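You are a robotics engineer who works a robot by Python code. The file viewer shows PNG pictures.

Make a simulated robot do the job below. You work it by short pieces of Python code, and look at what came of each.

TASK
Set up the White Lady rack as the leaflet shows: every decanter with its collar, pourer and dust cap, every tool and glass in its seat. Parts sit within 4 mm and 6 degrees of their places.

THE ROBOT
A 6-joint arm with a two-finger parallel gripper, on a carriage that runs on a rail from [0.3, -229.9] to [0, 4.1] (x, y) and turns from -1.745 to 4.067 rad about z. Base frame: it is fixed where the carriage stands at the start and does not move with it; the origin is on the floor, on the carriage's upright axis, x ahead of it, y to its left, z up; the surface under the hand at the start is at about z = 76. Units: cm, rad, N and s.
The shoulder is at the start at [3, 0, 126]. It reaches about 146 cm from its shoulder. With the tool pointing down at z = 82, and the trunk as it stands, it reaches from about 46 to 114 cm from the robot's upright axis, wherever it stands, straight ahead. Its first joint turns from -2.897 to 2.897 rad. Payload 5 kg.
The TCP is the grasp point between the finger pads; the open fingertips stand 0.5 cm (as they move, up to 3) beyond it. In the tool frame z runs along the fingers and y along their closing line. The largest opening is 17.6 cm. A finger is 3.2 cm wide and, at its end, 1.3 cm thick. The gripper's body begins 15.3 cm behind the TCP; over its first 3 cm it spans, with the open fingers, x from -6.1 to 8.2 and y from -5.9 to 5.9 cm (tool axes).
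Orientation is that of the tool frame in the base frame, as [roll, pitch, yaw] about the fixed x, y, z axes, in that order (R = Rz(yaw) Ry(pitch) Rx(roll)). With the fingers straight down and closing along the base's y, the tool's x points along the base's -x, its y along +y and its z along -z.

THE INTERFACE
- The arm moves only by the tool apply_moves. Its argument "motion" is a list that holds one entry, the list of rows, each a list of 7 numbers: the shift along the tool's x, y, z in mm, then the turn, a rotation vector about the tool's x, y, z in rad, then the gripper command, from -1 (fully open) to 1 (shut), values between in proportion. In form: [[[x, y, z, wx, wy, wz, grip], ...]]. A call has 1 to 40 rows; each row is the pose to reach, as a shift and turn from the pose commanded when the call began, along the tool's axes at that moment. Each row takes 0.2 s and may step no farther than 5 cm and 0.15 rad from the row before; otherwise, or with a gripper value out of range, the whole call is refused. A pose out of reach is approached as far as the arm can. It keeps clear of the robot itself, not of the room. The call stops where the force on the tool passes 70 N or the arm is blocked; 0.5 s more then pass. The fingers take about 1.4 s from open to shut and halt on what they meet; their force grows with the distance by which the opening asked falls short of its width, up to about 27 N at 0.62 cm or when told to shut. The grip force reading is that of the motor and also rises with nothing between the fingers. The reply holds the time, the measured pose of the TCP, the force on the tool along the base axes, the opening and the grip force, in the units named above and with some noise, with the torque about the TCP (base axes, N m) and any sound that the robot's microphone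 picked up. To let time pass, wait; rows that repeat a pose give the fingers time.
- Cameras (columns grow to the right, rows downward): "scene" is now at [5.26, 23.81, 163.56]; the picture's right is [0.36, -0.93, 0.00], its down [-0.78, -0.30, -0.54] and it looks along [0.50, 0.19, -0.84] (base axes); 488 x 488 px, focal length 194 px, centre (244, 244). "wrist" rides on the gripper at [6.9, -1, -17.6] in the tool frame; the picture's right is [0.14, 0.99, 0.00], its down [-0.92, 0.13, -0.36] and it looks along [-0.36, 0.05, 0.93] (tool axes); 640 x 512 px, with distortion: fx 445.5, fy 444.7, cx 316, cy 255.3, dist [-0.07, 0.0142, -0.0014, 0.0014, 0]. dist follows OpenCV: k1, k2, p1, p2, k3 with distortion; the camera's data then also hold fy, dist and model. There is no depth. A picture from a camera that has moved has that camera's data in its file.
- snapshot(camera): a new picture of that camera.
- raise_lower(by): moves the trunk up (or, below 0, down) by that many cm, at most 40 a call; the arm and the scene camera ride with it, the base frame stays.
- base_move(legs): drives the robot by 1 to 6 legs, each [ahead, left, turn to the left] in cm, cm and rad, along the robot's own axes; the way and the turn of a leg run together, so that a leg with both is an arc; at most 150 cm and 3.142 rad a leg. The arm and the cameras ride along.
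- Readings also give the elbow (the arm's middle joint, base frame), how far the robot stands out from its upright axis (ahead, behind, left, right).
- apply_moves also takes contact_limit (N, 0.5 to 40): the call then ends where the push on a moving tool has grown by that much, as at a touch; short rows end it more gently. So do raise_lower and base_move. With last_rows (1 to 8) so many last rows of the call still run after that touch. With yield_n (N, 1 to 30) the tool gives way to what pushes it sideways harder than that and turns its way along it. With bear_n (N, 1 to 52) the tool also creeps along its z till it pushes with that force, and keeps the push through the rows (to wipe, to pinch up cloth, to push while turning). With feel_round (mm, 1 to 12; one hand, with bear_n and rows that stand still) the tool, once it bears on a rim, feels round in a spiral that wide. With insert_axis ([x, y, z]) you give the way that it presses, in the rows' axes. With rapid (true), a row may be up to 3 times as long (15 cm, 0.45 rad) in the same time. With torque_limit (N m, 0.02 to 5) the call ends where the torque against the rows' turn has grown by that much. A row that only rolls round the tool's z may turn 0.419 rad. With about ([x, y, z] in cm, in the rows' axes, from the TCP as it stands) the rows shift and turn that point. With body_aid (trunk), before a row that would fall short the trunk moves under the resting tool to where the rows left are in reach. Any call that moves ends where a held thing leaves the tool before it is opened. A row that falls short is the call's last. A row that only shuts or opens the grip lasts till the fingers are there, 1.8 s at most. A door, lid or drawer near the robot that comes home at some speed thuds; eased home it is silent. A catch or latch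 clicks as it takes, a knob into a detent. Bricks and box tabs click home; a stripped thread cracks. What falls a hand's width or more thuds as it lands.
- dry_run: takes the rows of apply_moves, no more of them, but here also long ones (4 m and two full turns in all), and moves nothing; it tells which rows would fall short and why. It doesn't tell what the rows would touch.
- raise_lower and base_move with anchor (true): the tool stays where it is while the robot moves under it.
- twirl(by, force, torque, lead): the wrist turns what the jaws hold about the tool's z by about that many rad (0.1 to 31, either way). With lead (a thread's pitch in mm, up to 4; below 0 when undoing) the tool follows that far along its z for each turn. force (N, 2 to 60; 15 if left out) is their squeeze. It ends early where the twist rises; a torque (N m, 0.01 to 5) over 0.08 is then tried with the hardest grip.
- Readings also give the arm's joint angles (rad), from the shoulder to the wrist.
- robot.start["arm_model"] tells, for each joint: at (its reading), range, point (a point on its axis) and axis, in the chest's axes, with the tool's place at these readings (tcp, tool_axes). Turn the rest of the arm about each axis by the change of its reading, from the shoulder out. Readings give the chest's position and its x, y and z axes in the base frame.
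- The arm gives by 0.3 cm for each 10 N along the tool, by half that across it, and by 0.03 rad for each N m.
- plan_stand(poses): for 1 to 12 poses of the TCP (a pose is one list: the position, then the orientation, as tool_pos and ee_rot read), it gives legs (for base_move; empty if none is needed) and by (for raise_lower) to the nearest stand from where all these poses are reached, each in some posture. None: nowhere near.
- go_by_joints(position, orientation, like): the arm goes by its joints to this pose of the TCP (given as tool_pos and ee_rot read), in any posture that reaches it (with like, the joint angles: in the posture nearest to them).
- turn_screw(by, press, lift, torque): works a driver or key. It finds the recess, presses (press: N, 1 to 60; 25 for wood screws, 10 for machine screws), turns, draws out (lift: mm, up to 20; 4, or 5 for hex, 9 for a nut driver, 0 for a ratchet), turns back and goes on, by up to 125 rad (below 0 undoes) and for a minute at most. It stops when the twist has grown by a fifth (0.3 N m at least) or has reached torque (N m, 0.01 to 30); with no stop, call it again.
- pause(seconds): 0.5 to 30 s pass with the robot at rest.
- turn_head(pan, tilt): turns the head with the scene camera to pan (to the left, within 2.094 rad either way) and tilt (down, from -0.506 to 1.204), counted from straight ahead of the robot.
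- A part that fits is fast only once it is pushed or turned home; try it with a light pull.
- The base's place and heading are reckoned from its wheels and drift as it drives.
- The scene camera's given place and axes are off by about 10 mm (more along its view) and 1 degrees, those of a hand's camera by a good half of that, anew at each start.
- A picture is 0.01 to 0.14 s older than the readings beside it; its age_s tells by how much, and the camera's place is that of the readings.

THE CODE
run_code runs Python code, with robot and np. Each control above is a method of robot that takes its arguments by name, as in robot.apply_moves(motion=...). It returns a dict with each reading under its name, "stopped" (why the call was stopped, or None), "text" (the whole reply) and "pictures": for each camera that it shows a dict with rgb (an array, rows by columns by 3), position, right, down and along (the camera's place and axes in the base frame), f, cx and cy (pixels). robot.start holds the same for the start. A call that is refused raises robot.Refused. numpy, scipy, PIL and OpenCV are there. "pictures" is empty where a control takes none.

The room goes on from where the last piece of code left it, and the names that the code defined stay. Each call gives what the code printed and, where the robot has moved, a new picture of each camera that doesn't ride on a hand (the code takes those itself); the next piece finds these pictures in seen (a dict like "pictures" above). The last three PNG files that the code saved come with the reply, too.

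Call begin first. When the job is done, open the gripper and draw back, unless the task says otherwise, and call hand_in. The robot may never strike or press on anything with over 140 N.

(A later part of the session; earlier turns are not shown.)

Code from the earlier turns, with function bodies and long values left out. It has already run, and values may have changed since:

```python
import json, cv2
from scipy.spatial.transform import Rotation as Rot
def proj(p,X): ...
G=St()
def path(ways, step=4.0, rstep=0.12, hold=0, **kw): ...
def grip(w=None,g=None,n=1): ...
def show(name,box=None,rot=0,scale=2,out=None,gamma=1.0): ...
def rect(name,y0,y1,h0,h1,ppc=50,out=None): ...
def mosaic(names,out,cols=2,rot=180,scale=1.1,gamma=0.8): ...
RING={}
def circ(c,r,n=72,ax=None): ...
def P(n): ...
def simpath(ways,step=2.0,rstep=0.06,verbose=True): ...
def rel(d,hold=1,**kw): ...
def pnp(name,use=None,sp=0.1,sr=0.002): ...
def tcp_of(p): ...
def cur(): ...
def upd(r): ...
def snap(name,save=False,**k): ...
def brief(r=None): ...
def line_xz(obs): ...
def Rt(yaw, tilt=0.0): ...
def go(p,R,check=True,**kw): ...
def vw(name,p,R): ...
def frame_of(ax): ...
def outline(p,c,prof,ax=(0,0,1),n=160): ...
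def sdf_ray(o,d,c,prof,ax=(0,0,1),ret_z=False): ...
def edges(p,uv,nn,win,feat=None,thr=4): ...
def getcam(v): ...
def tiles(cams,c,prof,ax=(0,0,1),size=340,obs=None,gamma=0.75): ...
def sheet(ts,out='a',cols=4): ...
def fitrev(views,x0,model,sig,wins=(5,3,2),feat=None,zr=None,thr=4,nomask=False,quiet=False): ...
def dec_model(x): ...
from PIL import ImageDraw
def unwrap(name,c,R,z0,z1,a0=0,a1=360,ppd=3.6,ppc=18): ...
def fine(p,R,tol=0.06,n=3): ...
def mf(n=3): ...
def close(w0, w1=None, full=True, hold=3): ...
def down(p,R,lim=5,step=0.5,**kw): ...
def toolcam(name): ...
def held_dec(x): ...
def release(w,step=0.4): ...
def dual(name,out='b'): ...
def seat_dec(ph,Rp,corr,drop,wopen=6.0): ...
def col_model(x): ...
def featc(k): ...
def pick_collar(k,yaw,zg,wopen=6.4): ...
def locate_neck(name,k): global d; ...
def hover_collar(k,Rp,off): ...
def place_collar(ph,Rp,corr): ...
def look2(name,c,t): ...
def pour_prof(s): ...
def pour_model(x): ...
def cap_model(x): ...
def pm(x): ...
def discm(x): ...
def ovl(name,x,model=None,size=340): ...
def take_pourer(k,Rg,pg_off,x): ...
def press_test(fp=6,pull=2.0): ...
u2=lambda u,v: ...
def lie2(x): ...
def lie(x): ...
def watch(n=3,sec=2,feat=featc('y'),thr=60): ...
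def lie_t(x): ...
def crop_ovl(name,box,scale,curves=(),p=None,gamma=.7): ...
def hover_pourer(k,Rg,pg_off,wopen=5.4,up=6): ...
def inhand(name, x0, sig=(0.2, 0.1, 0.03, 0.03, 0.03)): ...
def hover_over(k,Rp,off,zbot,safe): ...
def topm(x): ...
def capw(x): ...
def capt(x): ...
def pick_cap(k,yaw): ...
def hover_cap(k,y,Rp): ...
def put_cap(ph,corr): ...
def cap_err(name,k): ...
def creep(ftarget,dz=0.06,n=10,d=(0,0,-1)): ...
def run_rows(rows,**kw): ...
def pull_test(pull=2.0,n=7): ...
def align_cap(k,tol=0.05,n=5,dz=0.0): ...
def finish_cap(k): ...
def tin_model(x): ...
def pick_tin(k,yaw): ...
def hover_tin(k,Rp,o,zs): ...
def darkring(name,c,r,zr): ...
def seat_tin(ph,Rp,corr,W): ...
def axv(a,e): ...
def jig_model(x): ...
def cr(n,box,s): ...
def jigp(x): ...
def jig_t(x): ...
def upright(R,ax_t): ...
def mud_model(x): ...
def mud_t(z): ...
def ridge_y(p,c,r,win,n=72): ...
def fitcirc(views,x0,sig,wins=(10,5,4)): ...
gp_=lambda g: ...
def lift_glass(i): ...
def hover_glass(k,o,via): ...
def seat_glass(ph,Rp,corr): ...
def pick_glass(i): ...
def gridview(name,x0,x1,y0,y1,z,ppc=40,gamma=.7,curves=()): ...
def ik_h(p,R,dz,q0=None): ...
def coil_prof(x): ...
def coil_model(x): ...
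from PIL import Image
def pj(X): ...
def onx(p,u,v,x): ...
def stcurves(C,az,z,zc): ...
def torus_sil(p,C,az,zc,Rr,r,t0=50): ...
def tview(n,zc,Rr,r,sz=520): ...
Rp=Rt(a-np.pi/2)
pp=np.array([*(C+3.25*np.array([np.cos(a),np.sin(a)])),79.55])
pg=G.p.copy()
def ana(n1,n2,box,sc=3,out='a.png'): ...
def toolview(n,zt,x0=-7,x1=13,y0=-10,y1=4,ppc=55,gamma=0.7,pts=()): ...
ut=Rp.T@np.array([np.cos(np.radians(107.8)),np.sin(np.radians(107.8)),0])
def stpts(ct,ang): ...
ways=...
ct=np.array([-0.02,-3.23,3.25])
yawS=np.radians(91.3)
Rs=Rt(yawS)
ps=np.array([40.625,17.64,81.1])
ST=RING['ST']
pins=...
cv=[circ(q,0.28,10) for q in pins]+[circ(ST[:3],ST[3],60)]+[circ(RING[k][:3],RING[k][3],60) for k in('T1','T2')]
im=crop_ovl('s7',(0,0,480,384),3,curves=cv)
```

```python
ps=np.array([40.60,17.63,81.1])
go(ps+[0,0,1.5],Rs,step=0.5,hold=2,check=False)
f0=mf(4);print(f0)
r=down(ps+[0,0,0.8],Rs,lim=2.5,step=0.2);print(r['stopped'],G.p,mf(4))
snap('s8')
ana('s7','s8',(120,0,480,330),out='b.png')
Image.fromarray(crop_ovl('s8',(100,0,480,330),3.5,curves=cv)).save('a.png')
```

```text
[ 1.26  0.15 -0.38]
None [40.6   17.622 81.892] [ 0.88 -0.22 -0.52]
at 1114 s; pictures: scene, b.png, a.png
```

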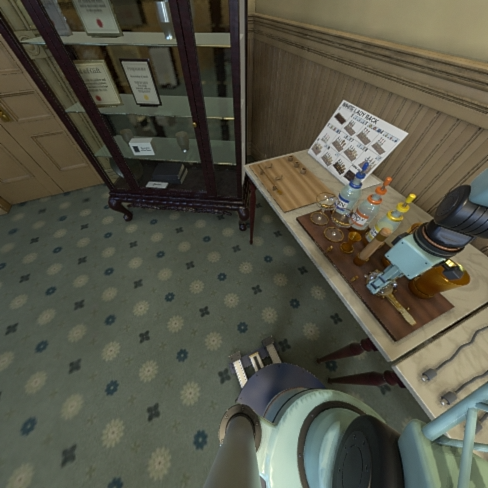

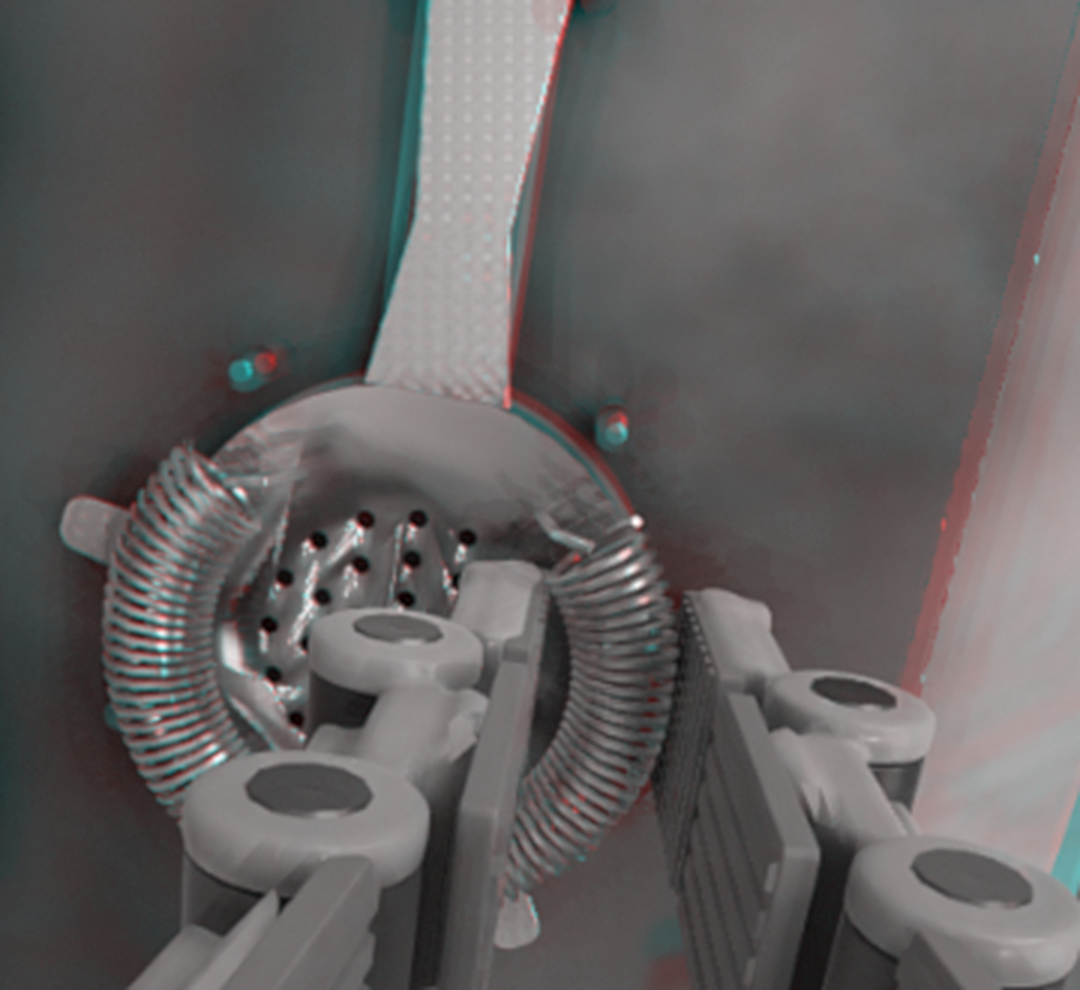

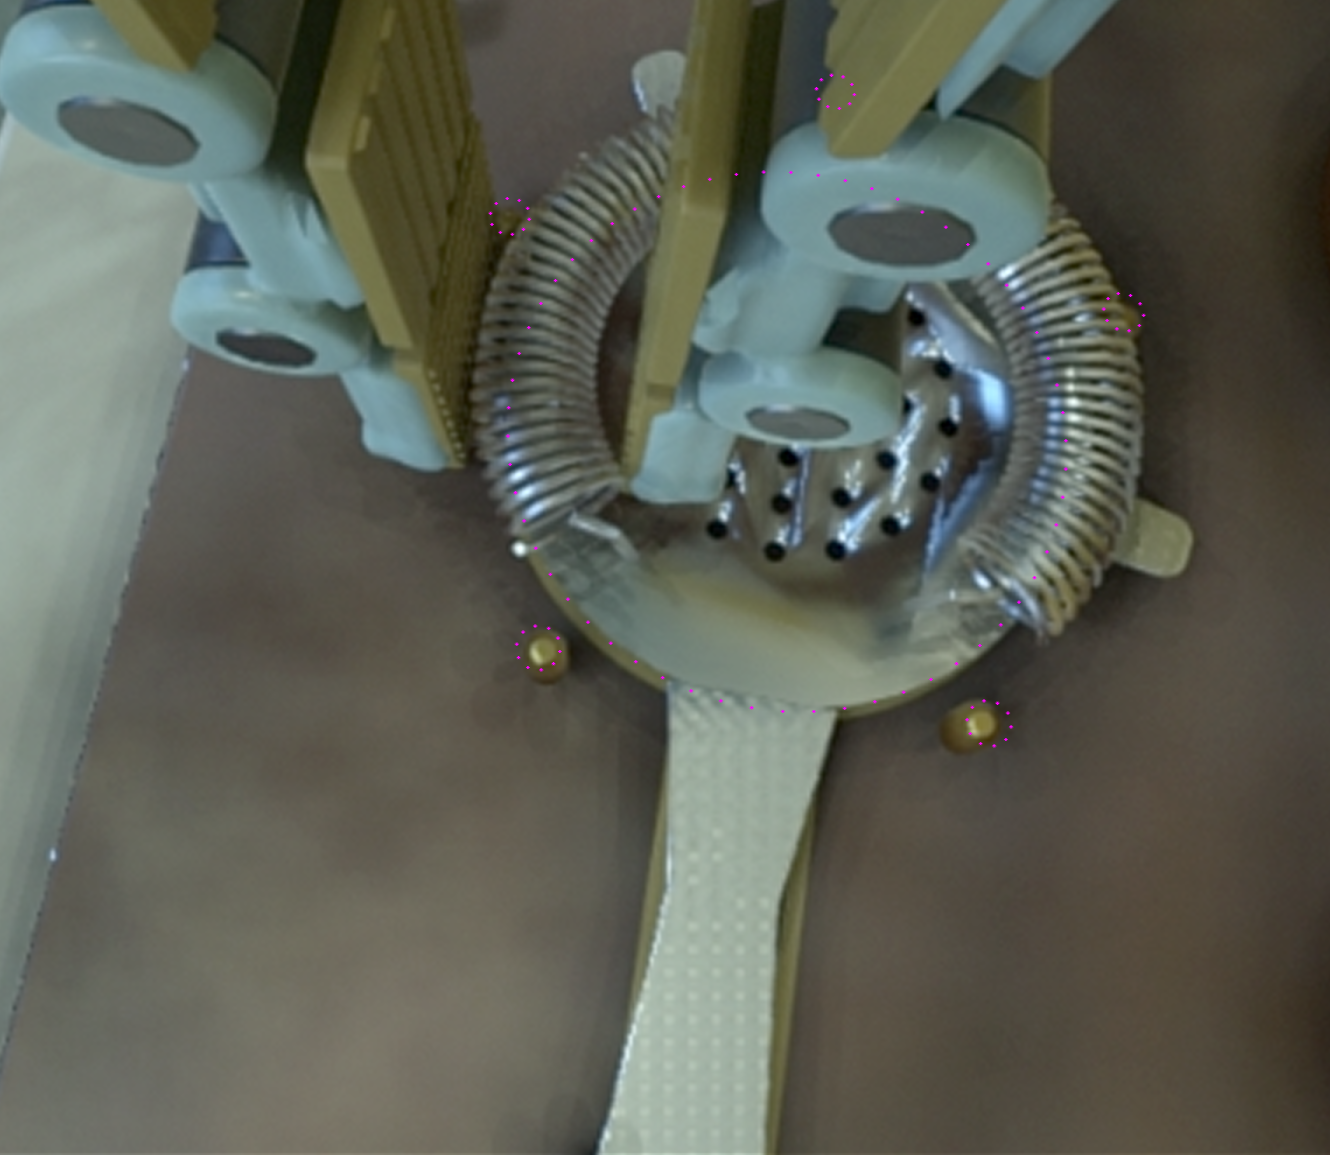

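```python
ps=np.array([40.60,17.57,81.1])
r=down(ps+[0,0,0.2],Rs,lim=2.5,step=0.2);print(r['stopped'],G.p,mf(4))
creep(1.5,dz=0.06,n=7)
snap('s9')
Image.fromarray(crop_ovl('s9',(100,0,480,330),3.5,curves=cv)).save('a.png')
```

```text
None [40.625 17.574 81.368] [0.16 0.15 0.31]
  z 81.31 [-0.16  0.38  0.75]
  z 81.25 [-0.24  0.39  0.51]
  z 81.19 [0.93 0.   0.5 ]
  z 81.13 [0.87 0.33 0.68]
  z 81.07 [0.65 0.69 2.96]
at 1121 s; pictures: scene, a.png
```

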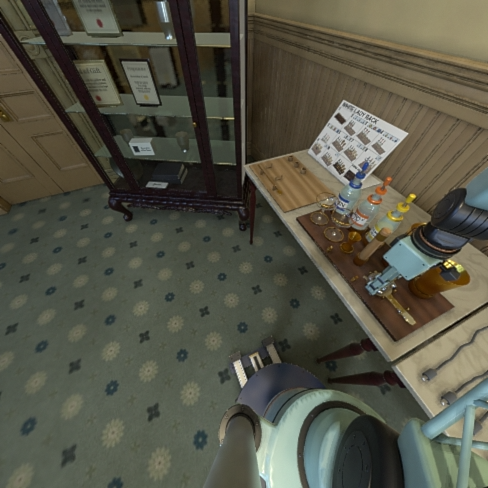

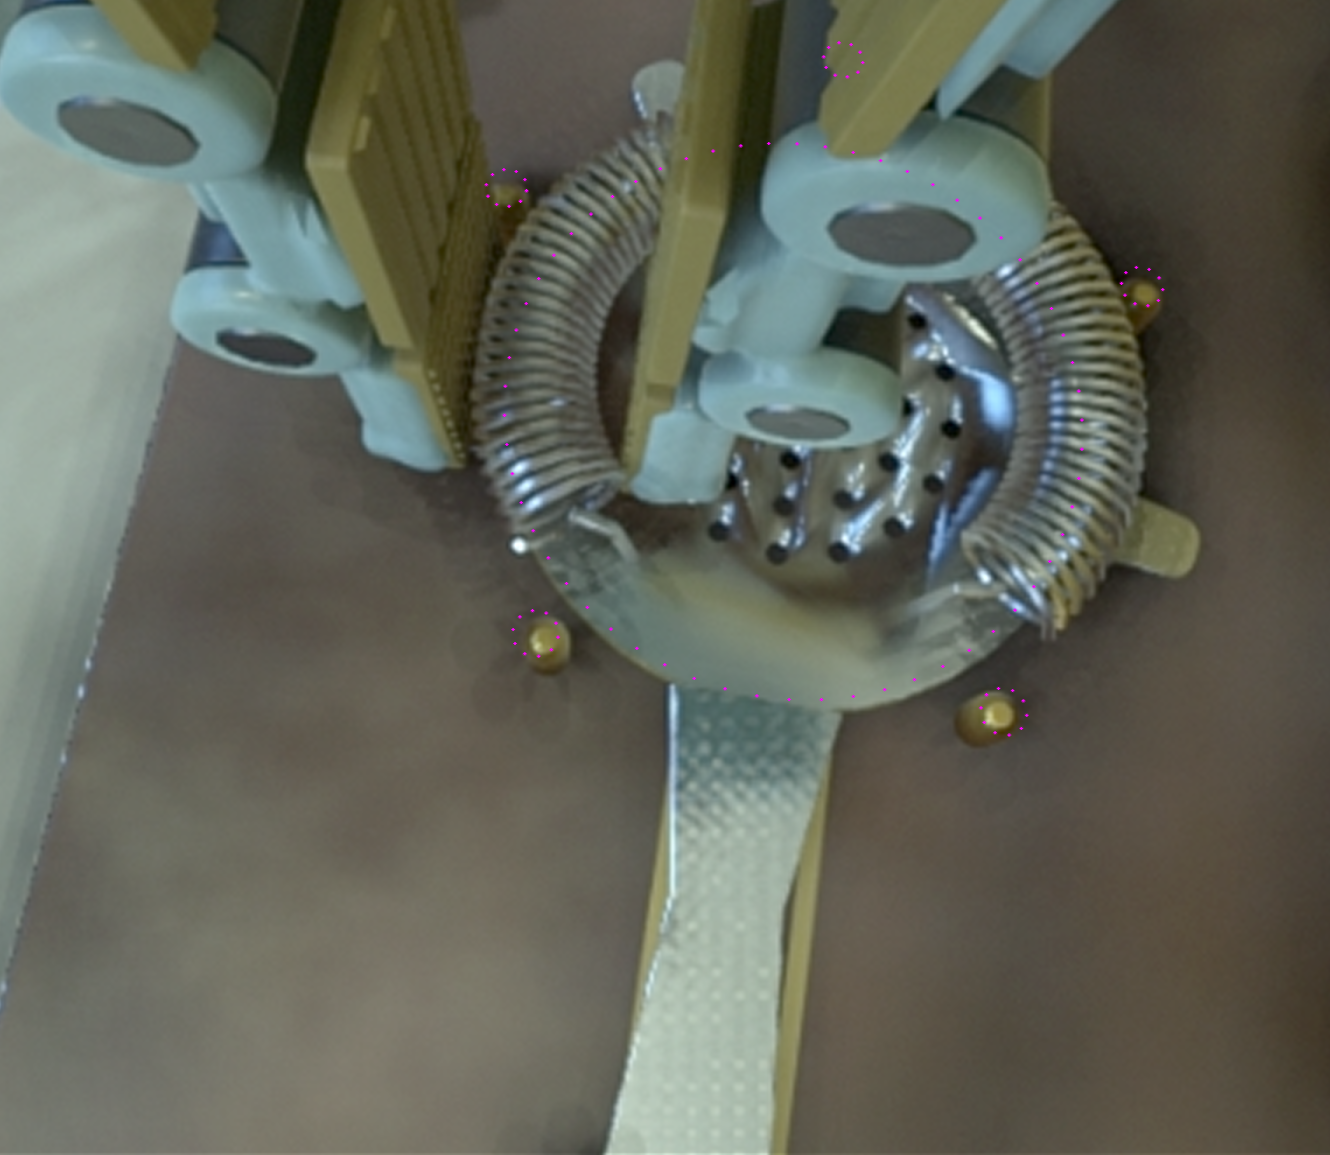

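```python
rel([0,0,0.04])
release(3.2);print(G.last['grip_width'],mf())
go(G.p+[0,0,3.0],Rs,step=0.5,check=False)
vw('s10',[39.0,13.0,88],Rs)
vw('s11',[40.0,7.0,88],Rs)
for n in('s10','s11'):
    print(pnp(n,use=['T1','T2'],sp=0.3,sr=0.001))
cvs=[circ([ST[0],ST[1],77.9],4.0,48),[np.array([43.86,y,77.9]) for y in np.arange(3,20,1.0)]]
Image.fromarray(np.vstack([gridview(n,37.5,50.5,2,25,77.85,50,0.7,curves=cvs) for n in('s10','s11')])).save('a.png')
```

```text
3.52 [-0.06 -0.3   0.11]
s10 [39.01 13.   87.93] [ 0.16  0.31  0.    2.52 -0.    0.3  -1.04]
s11 [39.93  7.03 88.05] [ 0.3   0.3   0.    2.55  0.02  0.29 -1.21]
[0. 0. 0. 0. 0. 0.]
[0. 0. 0. 0. 0. 0.]
at 1128 s; pictures: scene, a.png
```

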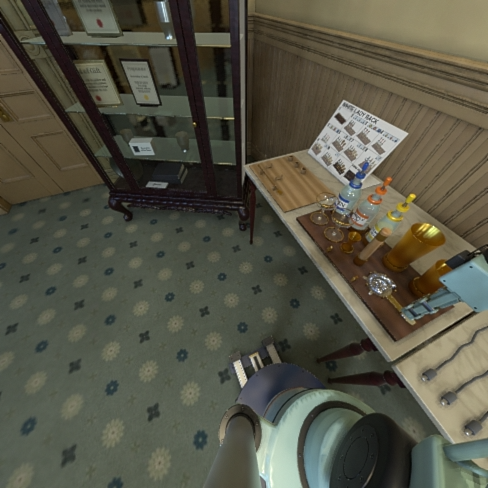

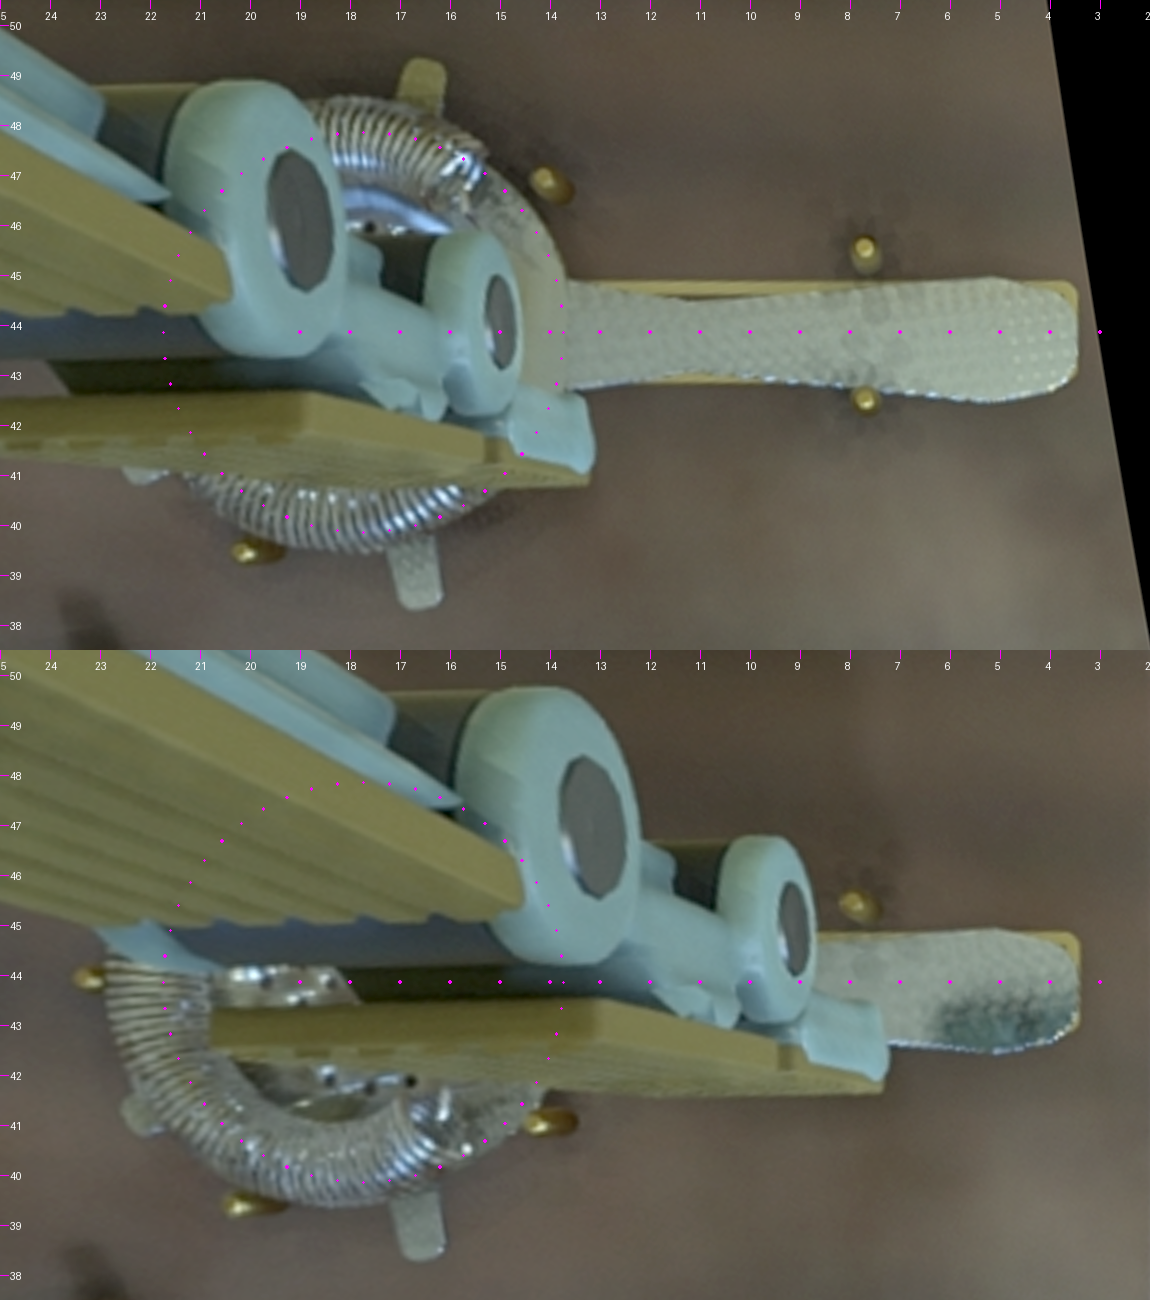

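```python
R90=Rt(np.radians(90))
go([39,9,108],R90,step=3)
grip(w=6.0)
ways=[([36,30,110],R90),([36,62,108],R90),([37.3,80,96],R90)]
e=simpath(ways)
path(ways,step=3.5,hold=2);brief()
snap('p1')
vw('p2',[37.3,89,96],R90)
vw('p3',[37.3,79,88],R90)
vw('p4',[37.3,98,89],R90) if simpath([([37.3,98,89],R90)],verbose=False)[0]<0.05 else print('p4 far')
mosaic([n for n in['p1','p2','p3','p4'] if n in G.pics],'mm',scale=1.2)
```

```text
err 0.00 maxjump 0.06 min|q6| 0.84 end [-0.49   0.836  0.     1.155 -0.     1.151 -0.373]
t 1135.6 p [37.33 79.95 95.98] F [-0.4, -0.4, -0.5] T [0.01, -0.03, 0.0] w 6.06 gf 0.0 q [-0.49, 0.84, 0.0, 1.15, 0.0, 1.16, -0.37] 
   > mean force: [0.29, 1.47, -0.55]
p2 [37.33 88.94 95.97] [-0.52  1.01  0.    0.77  0.    1.36 -0.34]
p3 [37.31 79.05 88.12] [-0.48  0.87  0.    1.25  0.    1.02 -0.38]
p4 far
at 1139 s; pictures: scene, mm.png
```

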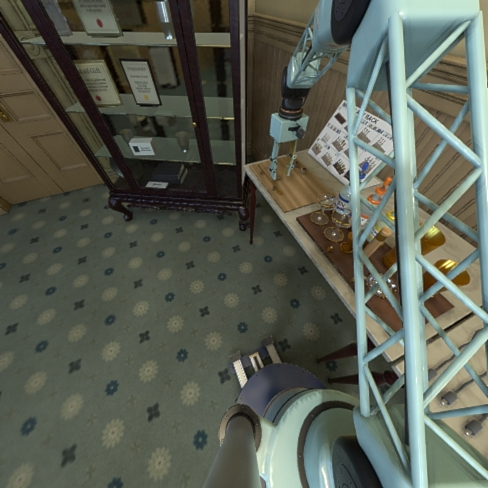

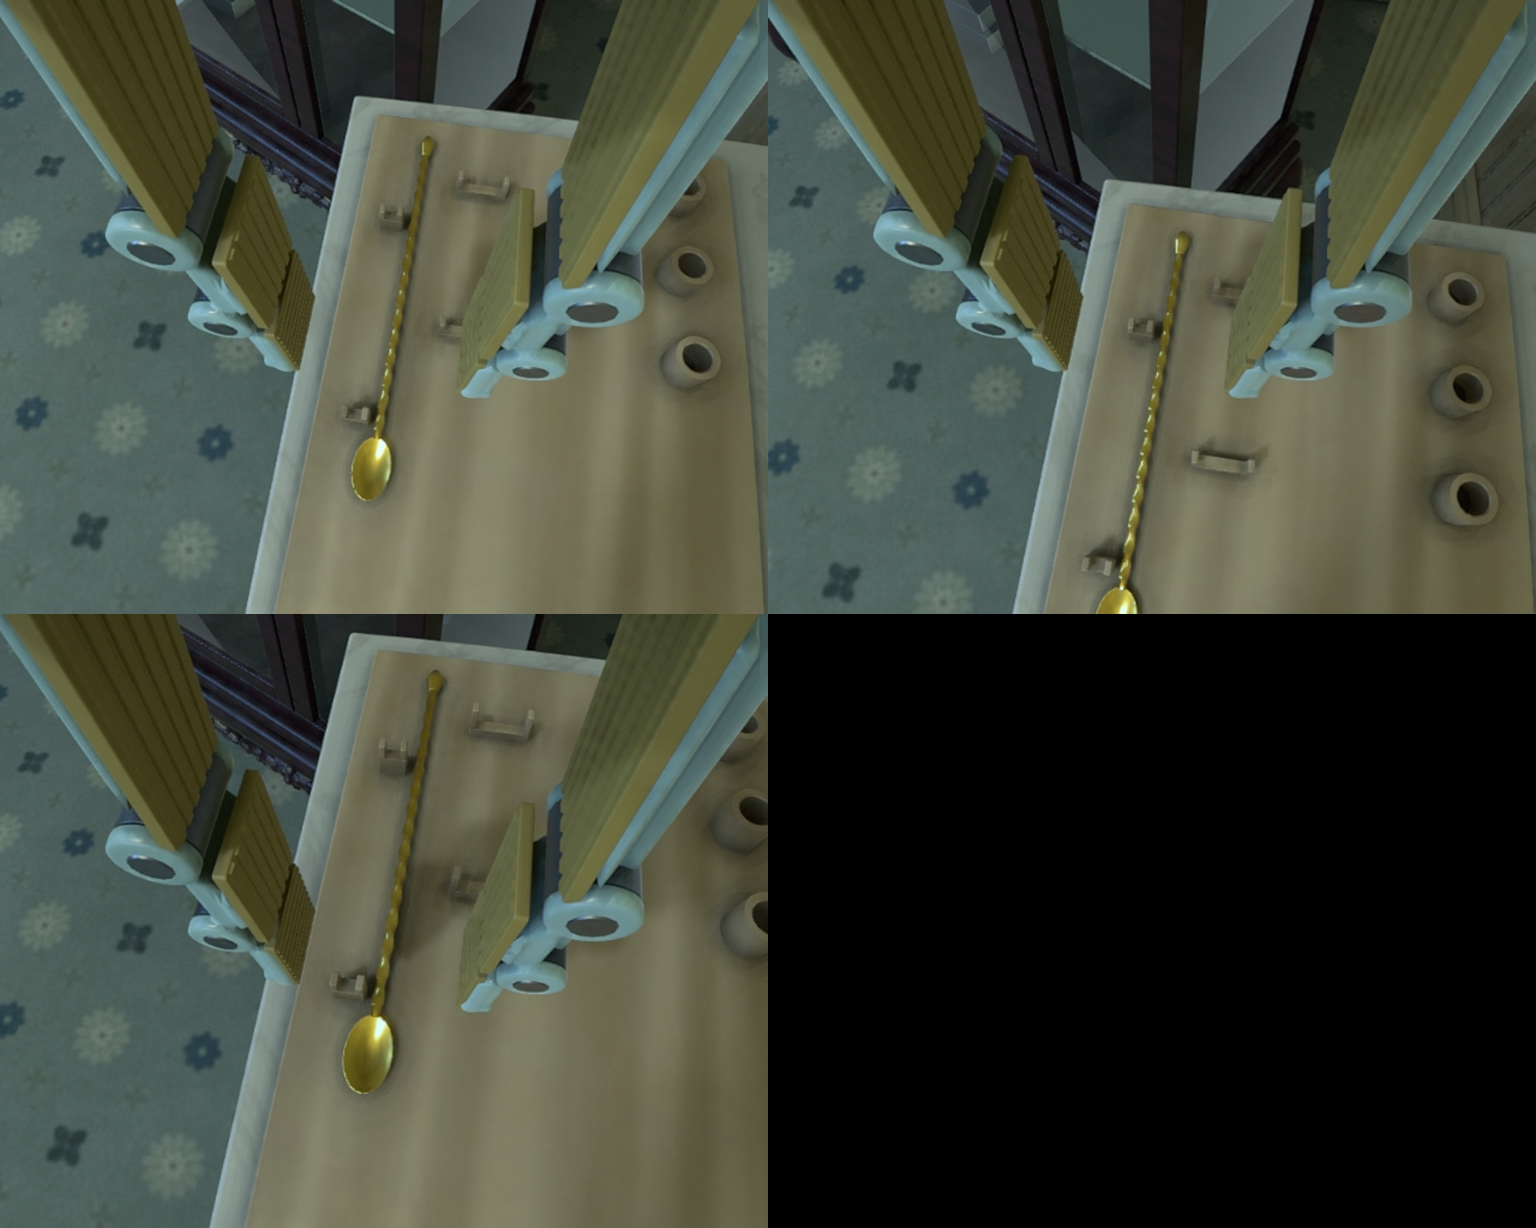

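```python
cands={'p5':([34,80,88],Rt(np.radians(30),np.radians(25))),'p6':([35,88,88],Rt(np.radians(10),np.radians(25))),'p7':([36,97,88],Rt(np.radians(40),np.radians(25))),
 'p8':([40,95,88],Rt(np.radians(130),np.radians(20))),'p9':([41,80,87],Rt(np.radians(160),np.radians(25))),'p10':([37.3,76,86],Rt(np.radians(90),np.radians(30)))}
grip(w=8.0)
for k,(p,R) in cands.items():
    e,j,Q=simpath([(p,R)],verbose=False);print(k,round(e,2),round(j,2),Q[-1])
    if e<0.05 and j<0.3: vw(k,p,R)
mosaic([n for n in cands if n in G.pics],'mm',cols=3,scale=0.9)
```

```text
p5 0.0 0.11 [-0.631  0.761  0.     1.59  -0.61   0.566  1.299]
p5 [34.03 80.09 87.94] [-0.63  0.76  0.    1.6  -0.61  0.55  1.3 ]
p6 0.0 0.07 [-0.668  0.927  0.     1.208 -0.523  0.909  1.507]
p6 [35.   88.01 88.07] [-0.66  0.93  0.    1.2  -0.51  0.92  1.49]
p7 0.0 0.08 [-0.632  0.981  0.     1.084 -0.378  0.755  0.877]
p7 [36.06 96.98 87.93] [-0.63  0.98  0.    1.09 -0.38  0.75  0.88]
p8 0.0 0.1 [-0.423  1.092  0.     0.804  0.352  1.119 -1.273]
p8 [39.95 94.93 88.04] [-0.42  1.09  0.    0.81  0.35  1.11 -1.28]
p9 0.0 0.08 [-0.313  0.975  0.     1.121  0.465  1.179 -1.981]
p9 [41.06 80.06 86.97] [-0.31  0.97  0.    1.13  0.47  1.17 -1.99]
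p10 0.0 0.05 [-0.392  0.714  0.     1.802  0.998  0.273 -1.396]
p10 [37.27 76.05 86.  ] [-0.39  0.71  0.    1.81  1.03  0.27 -1.44]
at 1152 s; pictures: scene, mm.png
```

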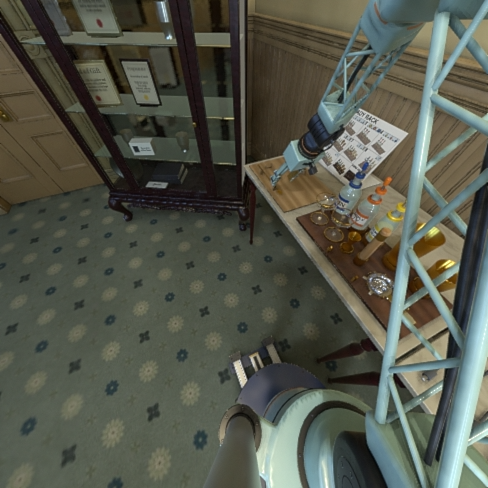

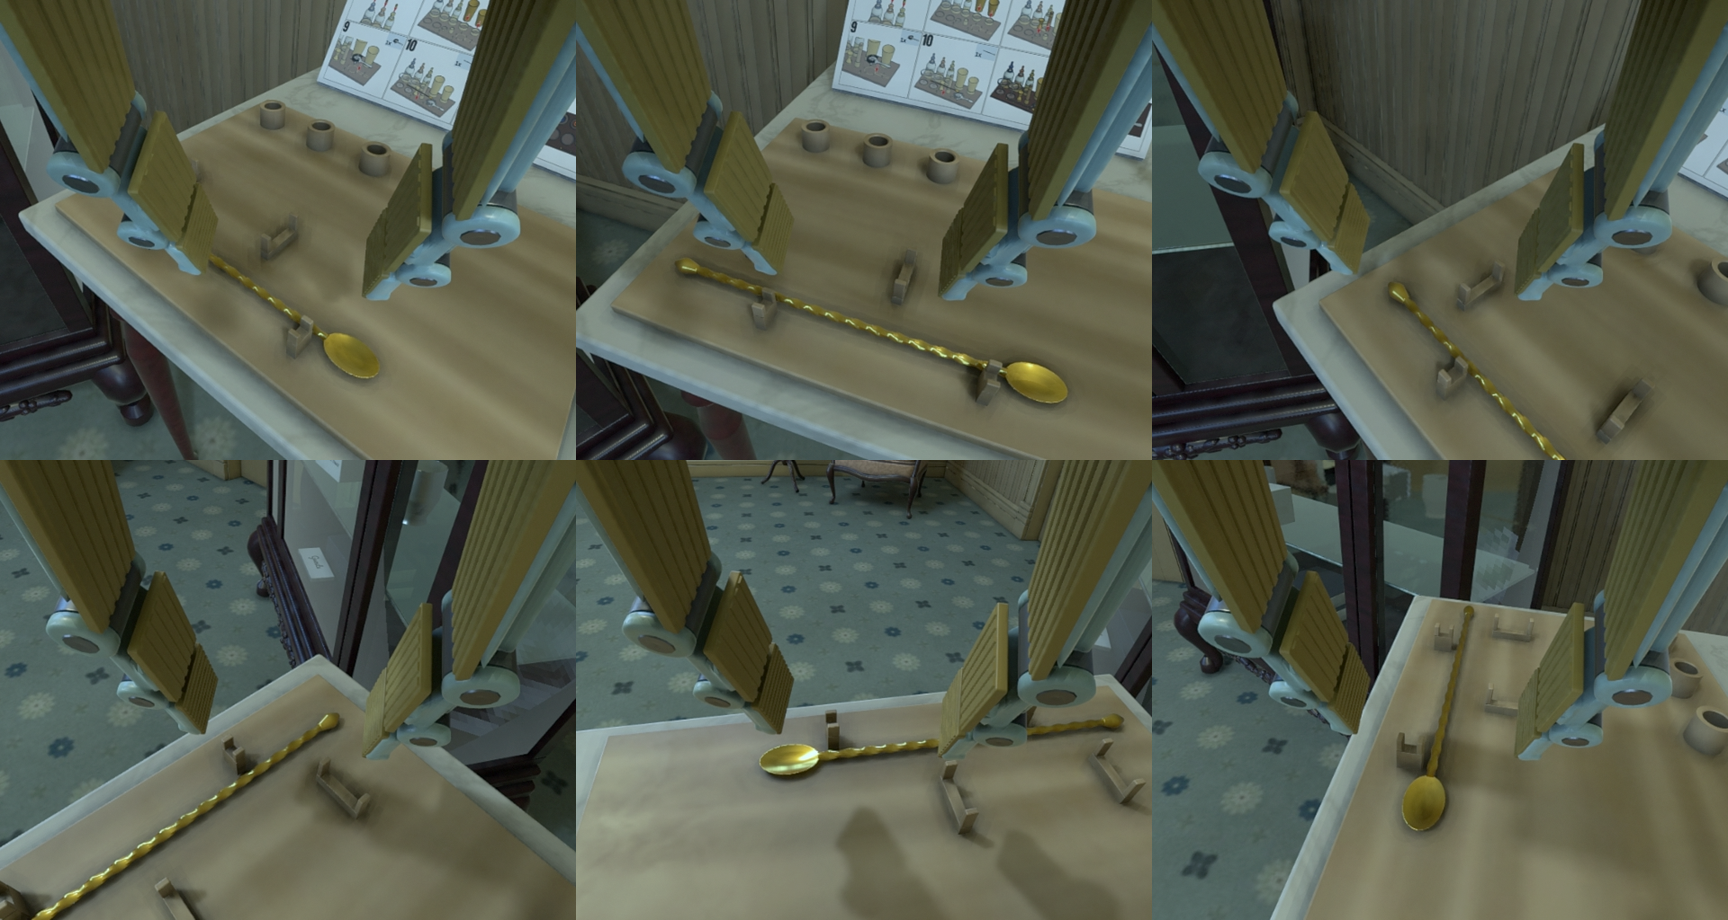

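```python
line=[[np.array([37.3,y,0]) for y in np.arange(73,106,1.0)]]
Image.fromarray(np.vstack([gridview(n,35,39.5,73,106,77.75,48,0.8,curves=line) for n in('p1','p2','p3','p6','p8','p9')])).save('a.png')
```

```text
at 1152 s; pictures: a.png
```

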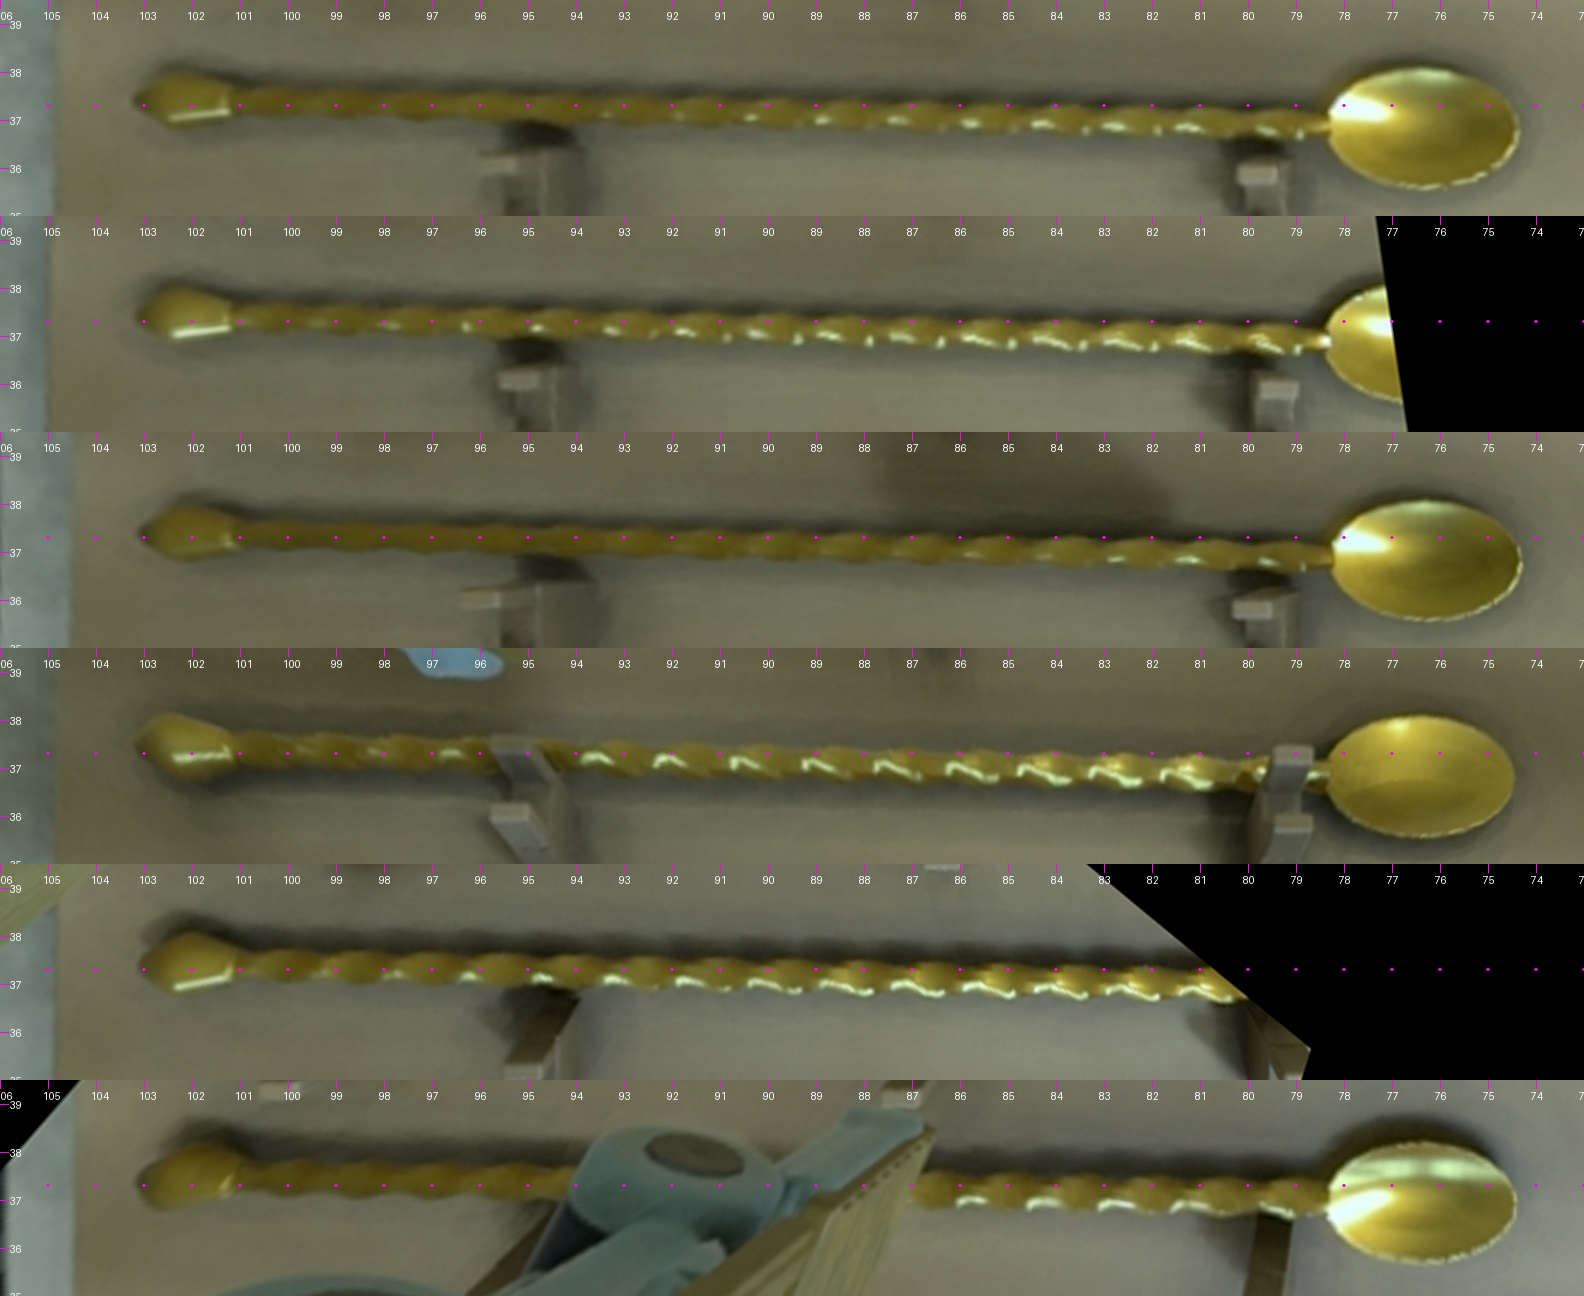

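```python
print([k for k in G.pics if k.startswith('l')])
p=P('l1');print(p['position'],p['along'],G.pics['l1']['w'],tcp_of(p))
rect('l1',63,74.2,0.6,8.5,ppc=140,out='a.png')
show('l1',scale=1.6,rot=180)
```

```text
['l0', 'l1', 'l2', 'l3', 'l4']
[58.652 73.508 99.416] [ 0.876  0.009 -0.482] 0.0 (array([74.665, 73.871, 90.216]), array([[-0.77 ,  0.107,  0.63 ],
       [ 0.138,  0.99 ,  0.001],
       [-0.623,  0.087, -0.777]]))
at 1152 s; pictures: a.png.png, l1.png
```

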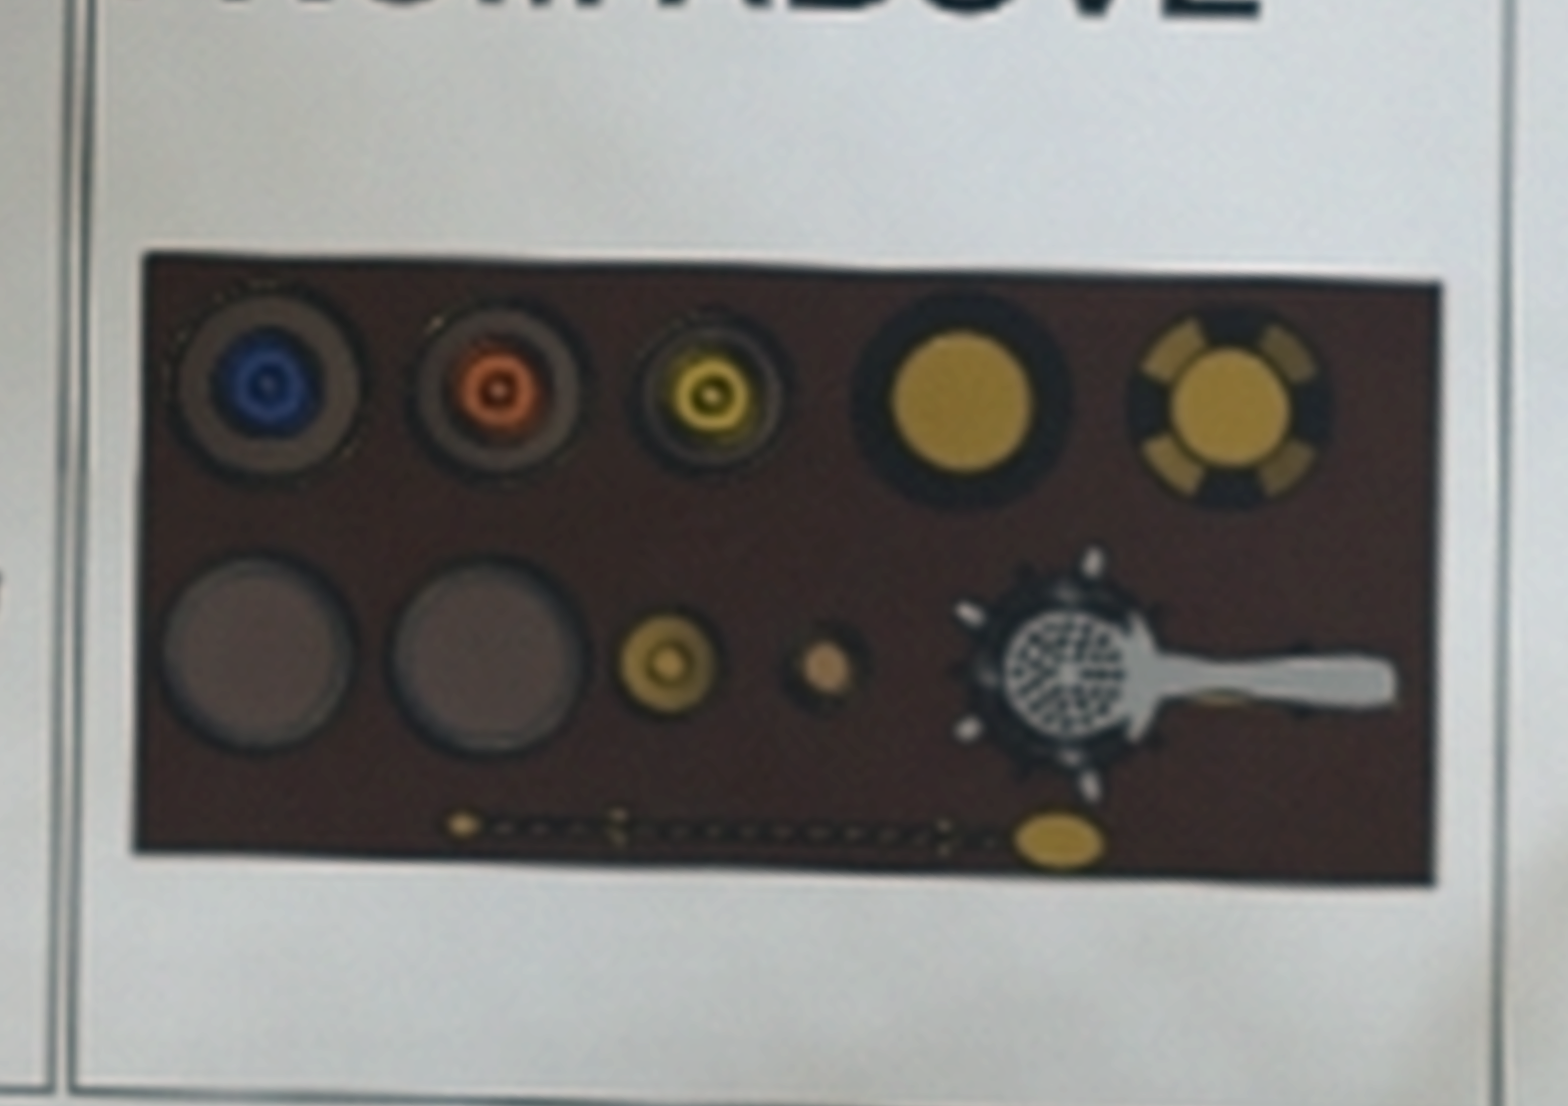

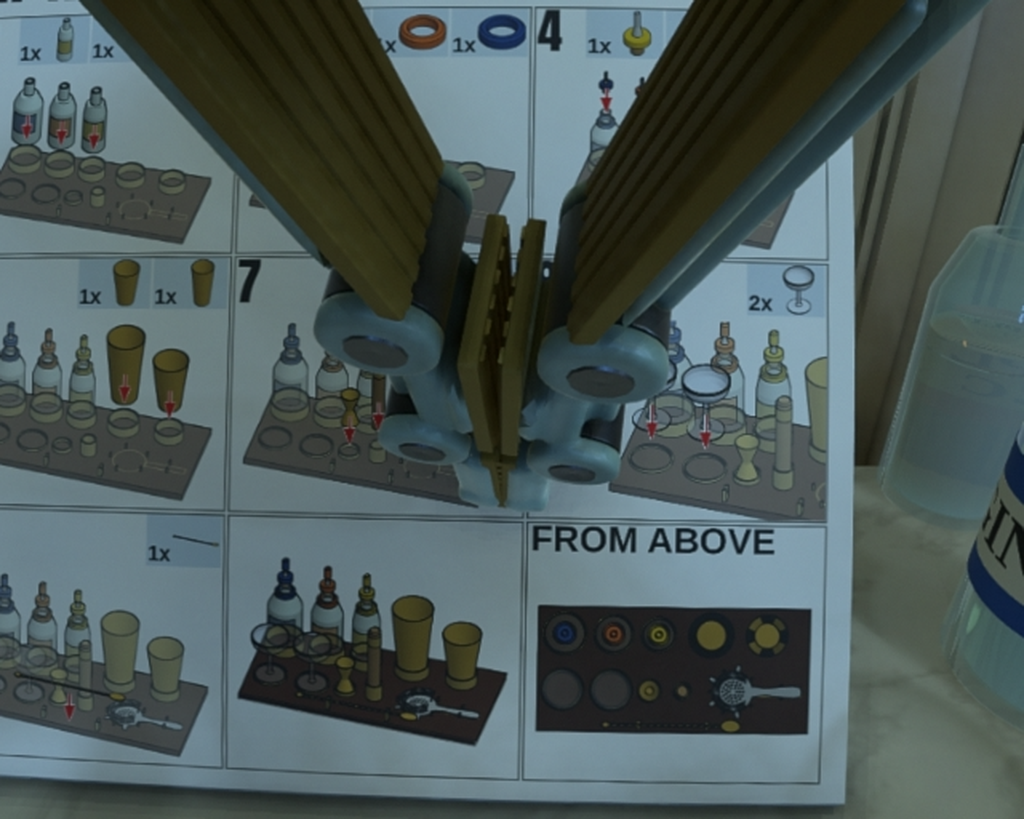

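```python
im=np.array(Image.open('a.png.png')).astype(float)
def cen(u,v,r,f):
    for _ in range(4):
        yy,xx=np.mgrid[int(v-r):int(v+r)+1,int(u-r):int(u+r)+1];w=f(im[yy,xx]);w=(w>0.5*(np.percentile(w,97)+np.percentile(w,15)))*((xx-u)**2+(yy-v)**2<r*r)
        u,v=(w*xx).sum()/w.sum(),(w*yy).sum()/w.sum()
    return u,v
fy=lambda a:a[...,0]+a[...,1]-2*a[...,2];fl=lambda a:a.sum(-1)
obs={'S1':cen(267,384,70,lambda a:a[...,2]-a[...,0]),'S2':cen(498,390,62,lambda a:a[...,0]-a[...,2]),'S3':cen(711,396,62,fy),'T1':cen(962,402,90,fy),'T2':cen(1230,408,66,fy),'G1':cen(258,654,105,fl),'G2':cen(489,658,105,fl),'J':cen(667,664,65,fy),'M':cen(825,667,40,fl)}
src=np.array(list(obs.values())+[(1067,674),(618,829),(945,837)]);dst=np.array([RING[k][:2] for k in obs]+[RING['ST'][:2],(36.63,36.92),(36.63,22.92)])
H,_=cv2.findHomography(src,dst,0);T=lambda q:cv2.perspectiveTransform(np.array([q],float).reshape(-1,1,2),H).reshape(-1,2)
print(np.round(T(src)-dst,2).T)
print('bowl',T([cen(1059,840,60,fy)]),'knob',T([cen(462,825,28,fy)]))
Ry=lambda a:Rot.from_rotvec([0,a,0]).as_matrix();Rz=lambda a:Rot.from_rotvec([0,0,a]).as_matrix()
Rseat=Ry(np.radians(-4))@R90;Rk=Rz(np.radians(-1.13))@Rseat
A=np.array([36.83+(89.4-74.4)*0.02,89.4,77.74]);pk=A-2.5*Rk[:,2];print(pk)
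go([37,84,90],R90,step=2.5,rstep=0.08)
grip(w=2.6)
go(pk+[0,0,3],Rk,step=2);fine(pk+[0,0,3],Rk);brief()
snap('p11');show('p11',scale=1.8,rot=180,gamma=0.8)
```

```text
[[ 0.03  0.03  0.03 -0.02 -0.01 -0.04 -0.08  0.01  0.01 -0.05  0.03  0.06]
 [-0.03 -0.01 -0.   -0.01  0.01 -0.02  0.02  0.15 -0.04  0.01 -0.02 -0.06]]
bowl [[36.682 17.988]] knob [[36.687 43.598]]
[36.956 89.403 80.234]
t 1157.4 p [36.96 89.4  83.23] F [0.6, -0.3, -0.5] T [-0.03, -0.01, 0.01] w 2.6 gf 0.0 q [-0.55, 1.07, 0.0, 0.93, -0.07, 1.12, -0.26]
at 1157 s; pictures: scene, p11.png
```

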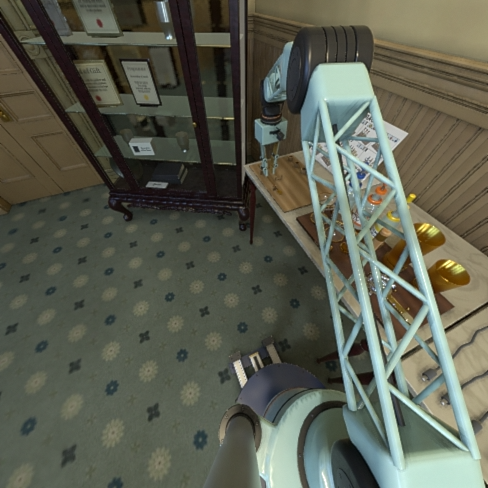

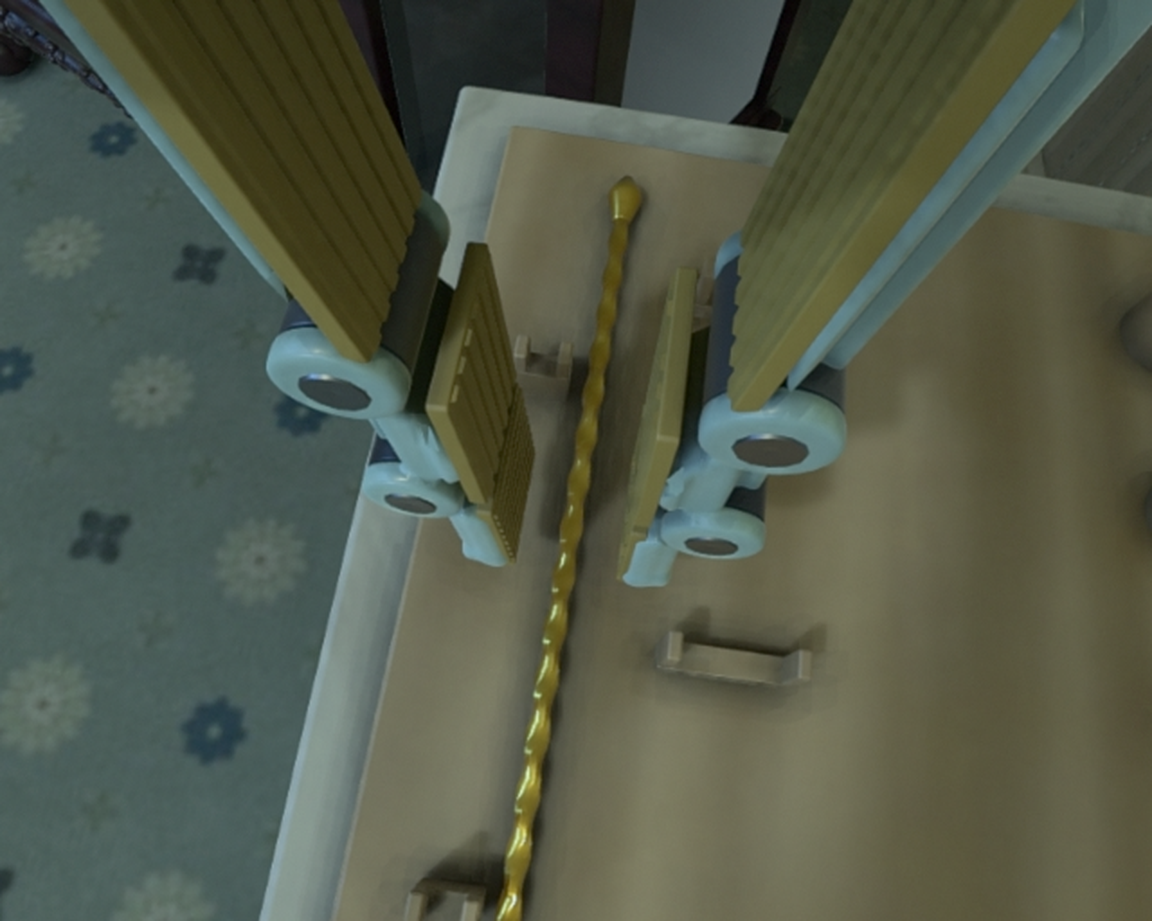

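```python
grip(w=1.8)
go(pk+[0,0,0.8],Rk,step=0.7);f0=mf(4);print(f0)
r=down(pk+[0,0,0.1],Rk,lim=3,step=0.2);print(r['stopped'],G.p,mf(4))
creep(f0[2]+1.3,dz=0.05,n=5)
snap('p12')
```

```text
[-0.14  0.07  0.16]
None [36.983 89.373 80.318] [ 0.08 -0.04  0.12]
  z 80.27 [-0.1  -0.22  0.19]
  z 80.22 [-0.14  0.09  0.14]
  z 80.17 [-0.19 -0.09  0.46]
  z 80.12 [-0.06  0.02  0.1 ]
  z 80.07 [ 0.1  -0.09 -0.07]
at 1168 s; pictures: scene
```

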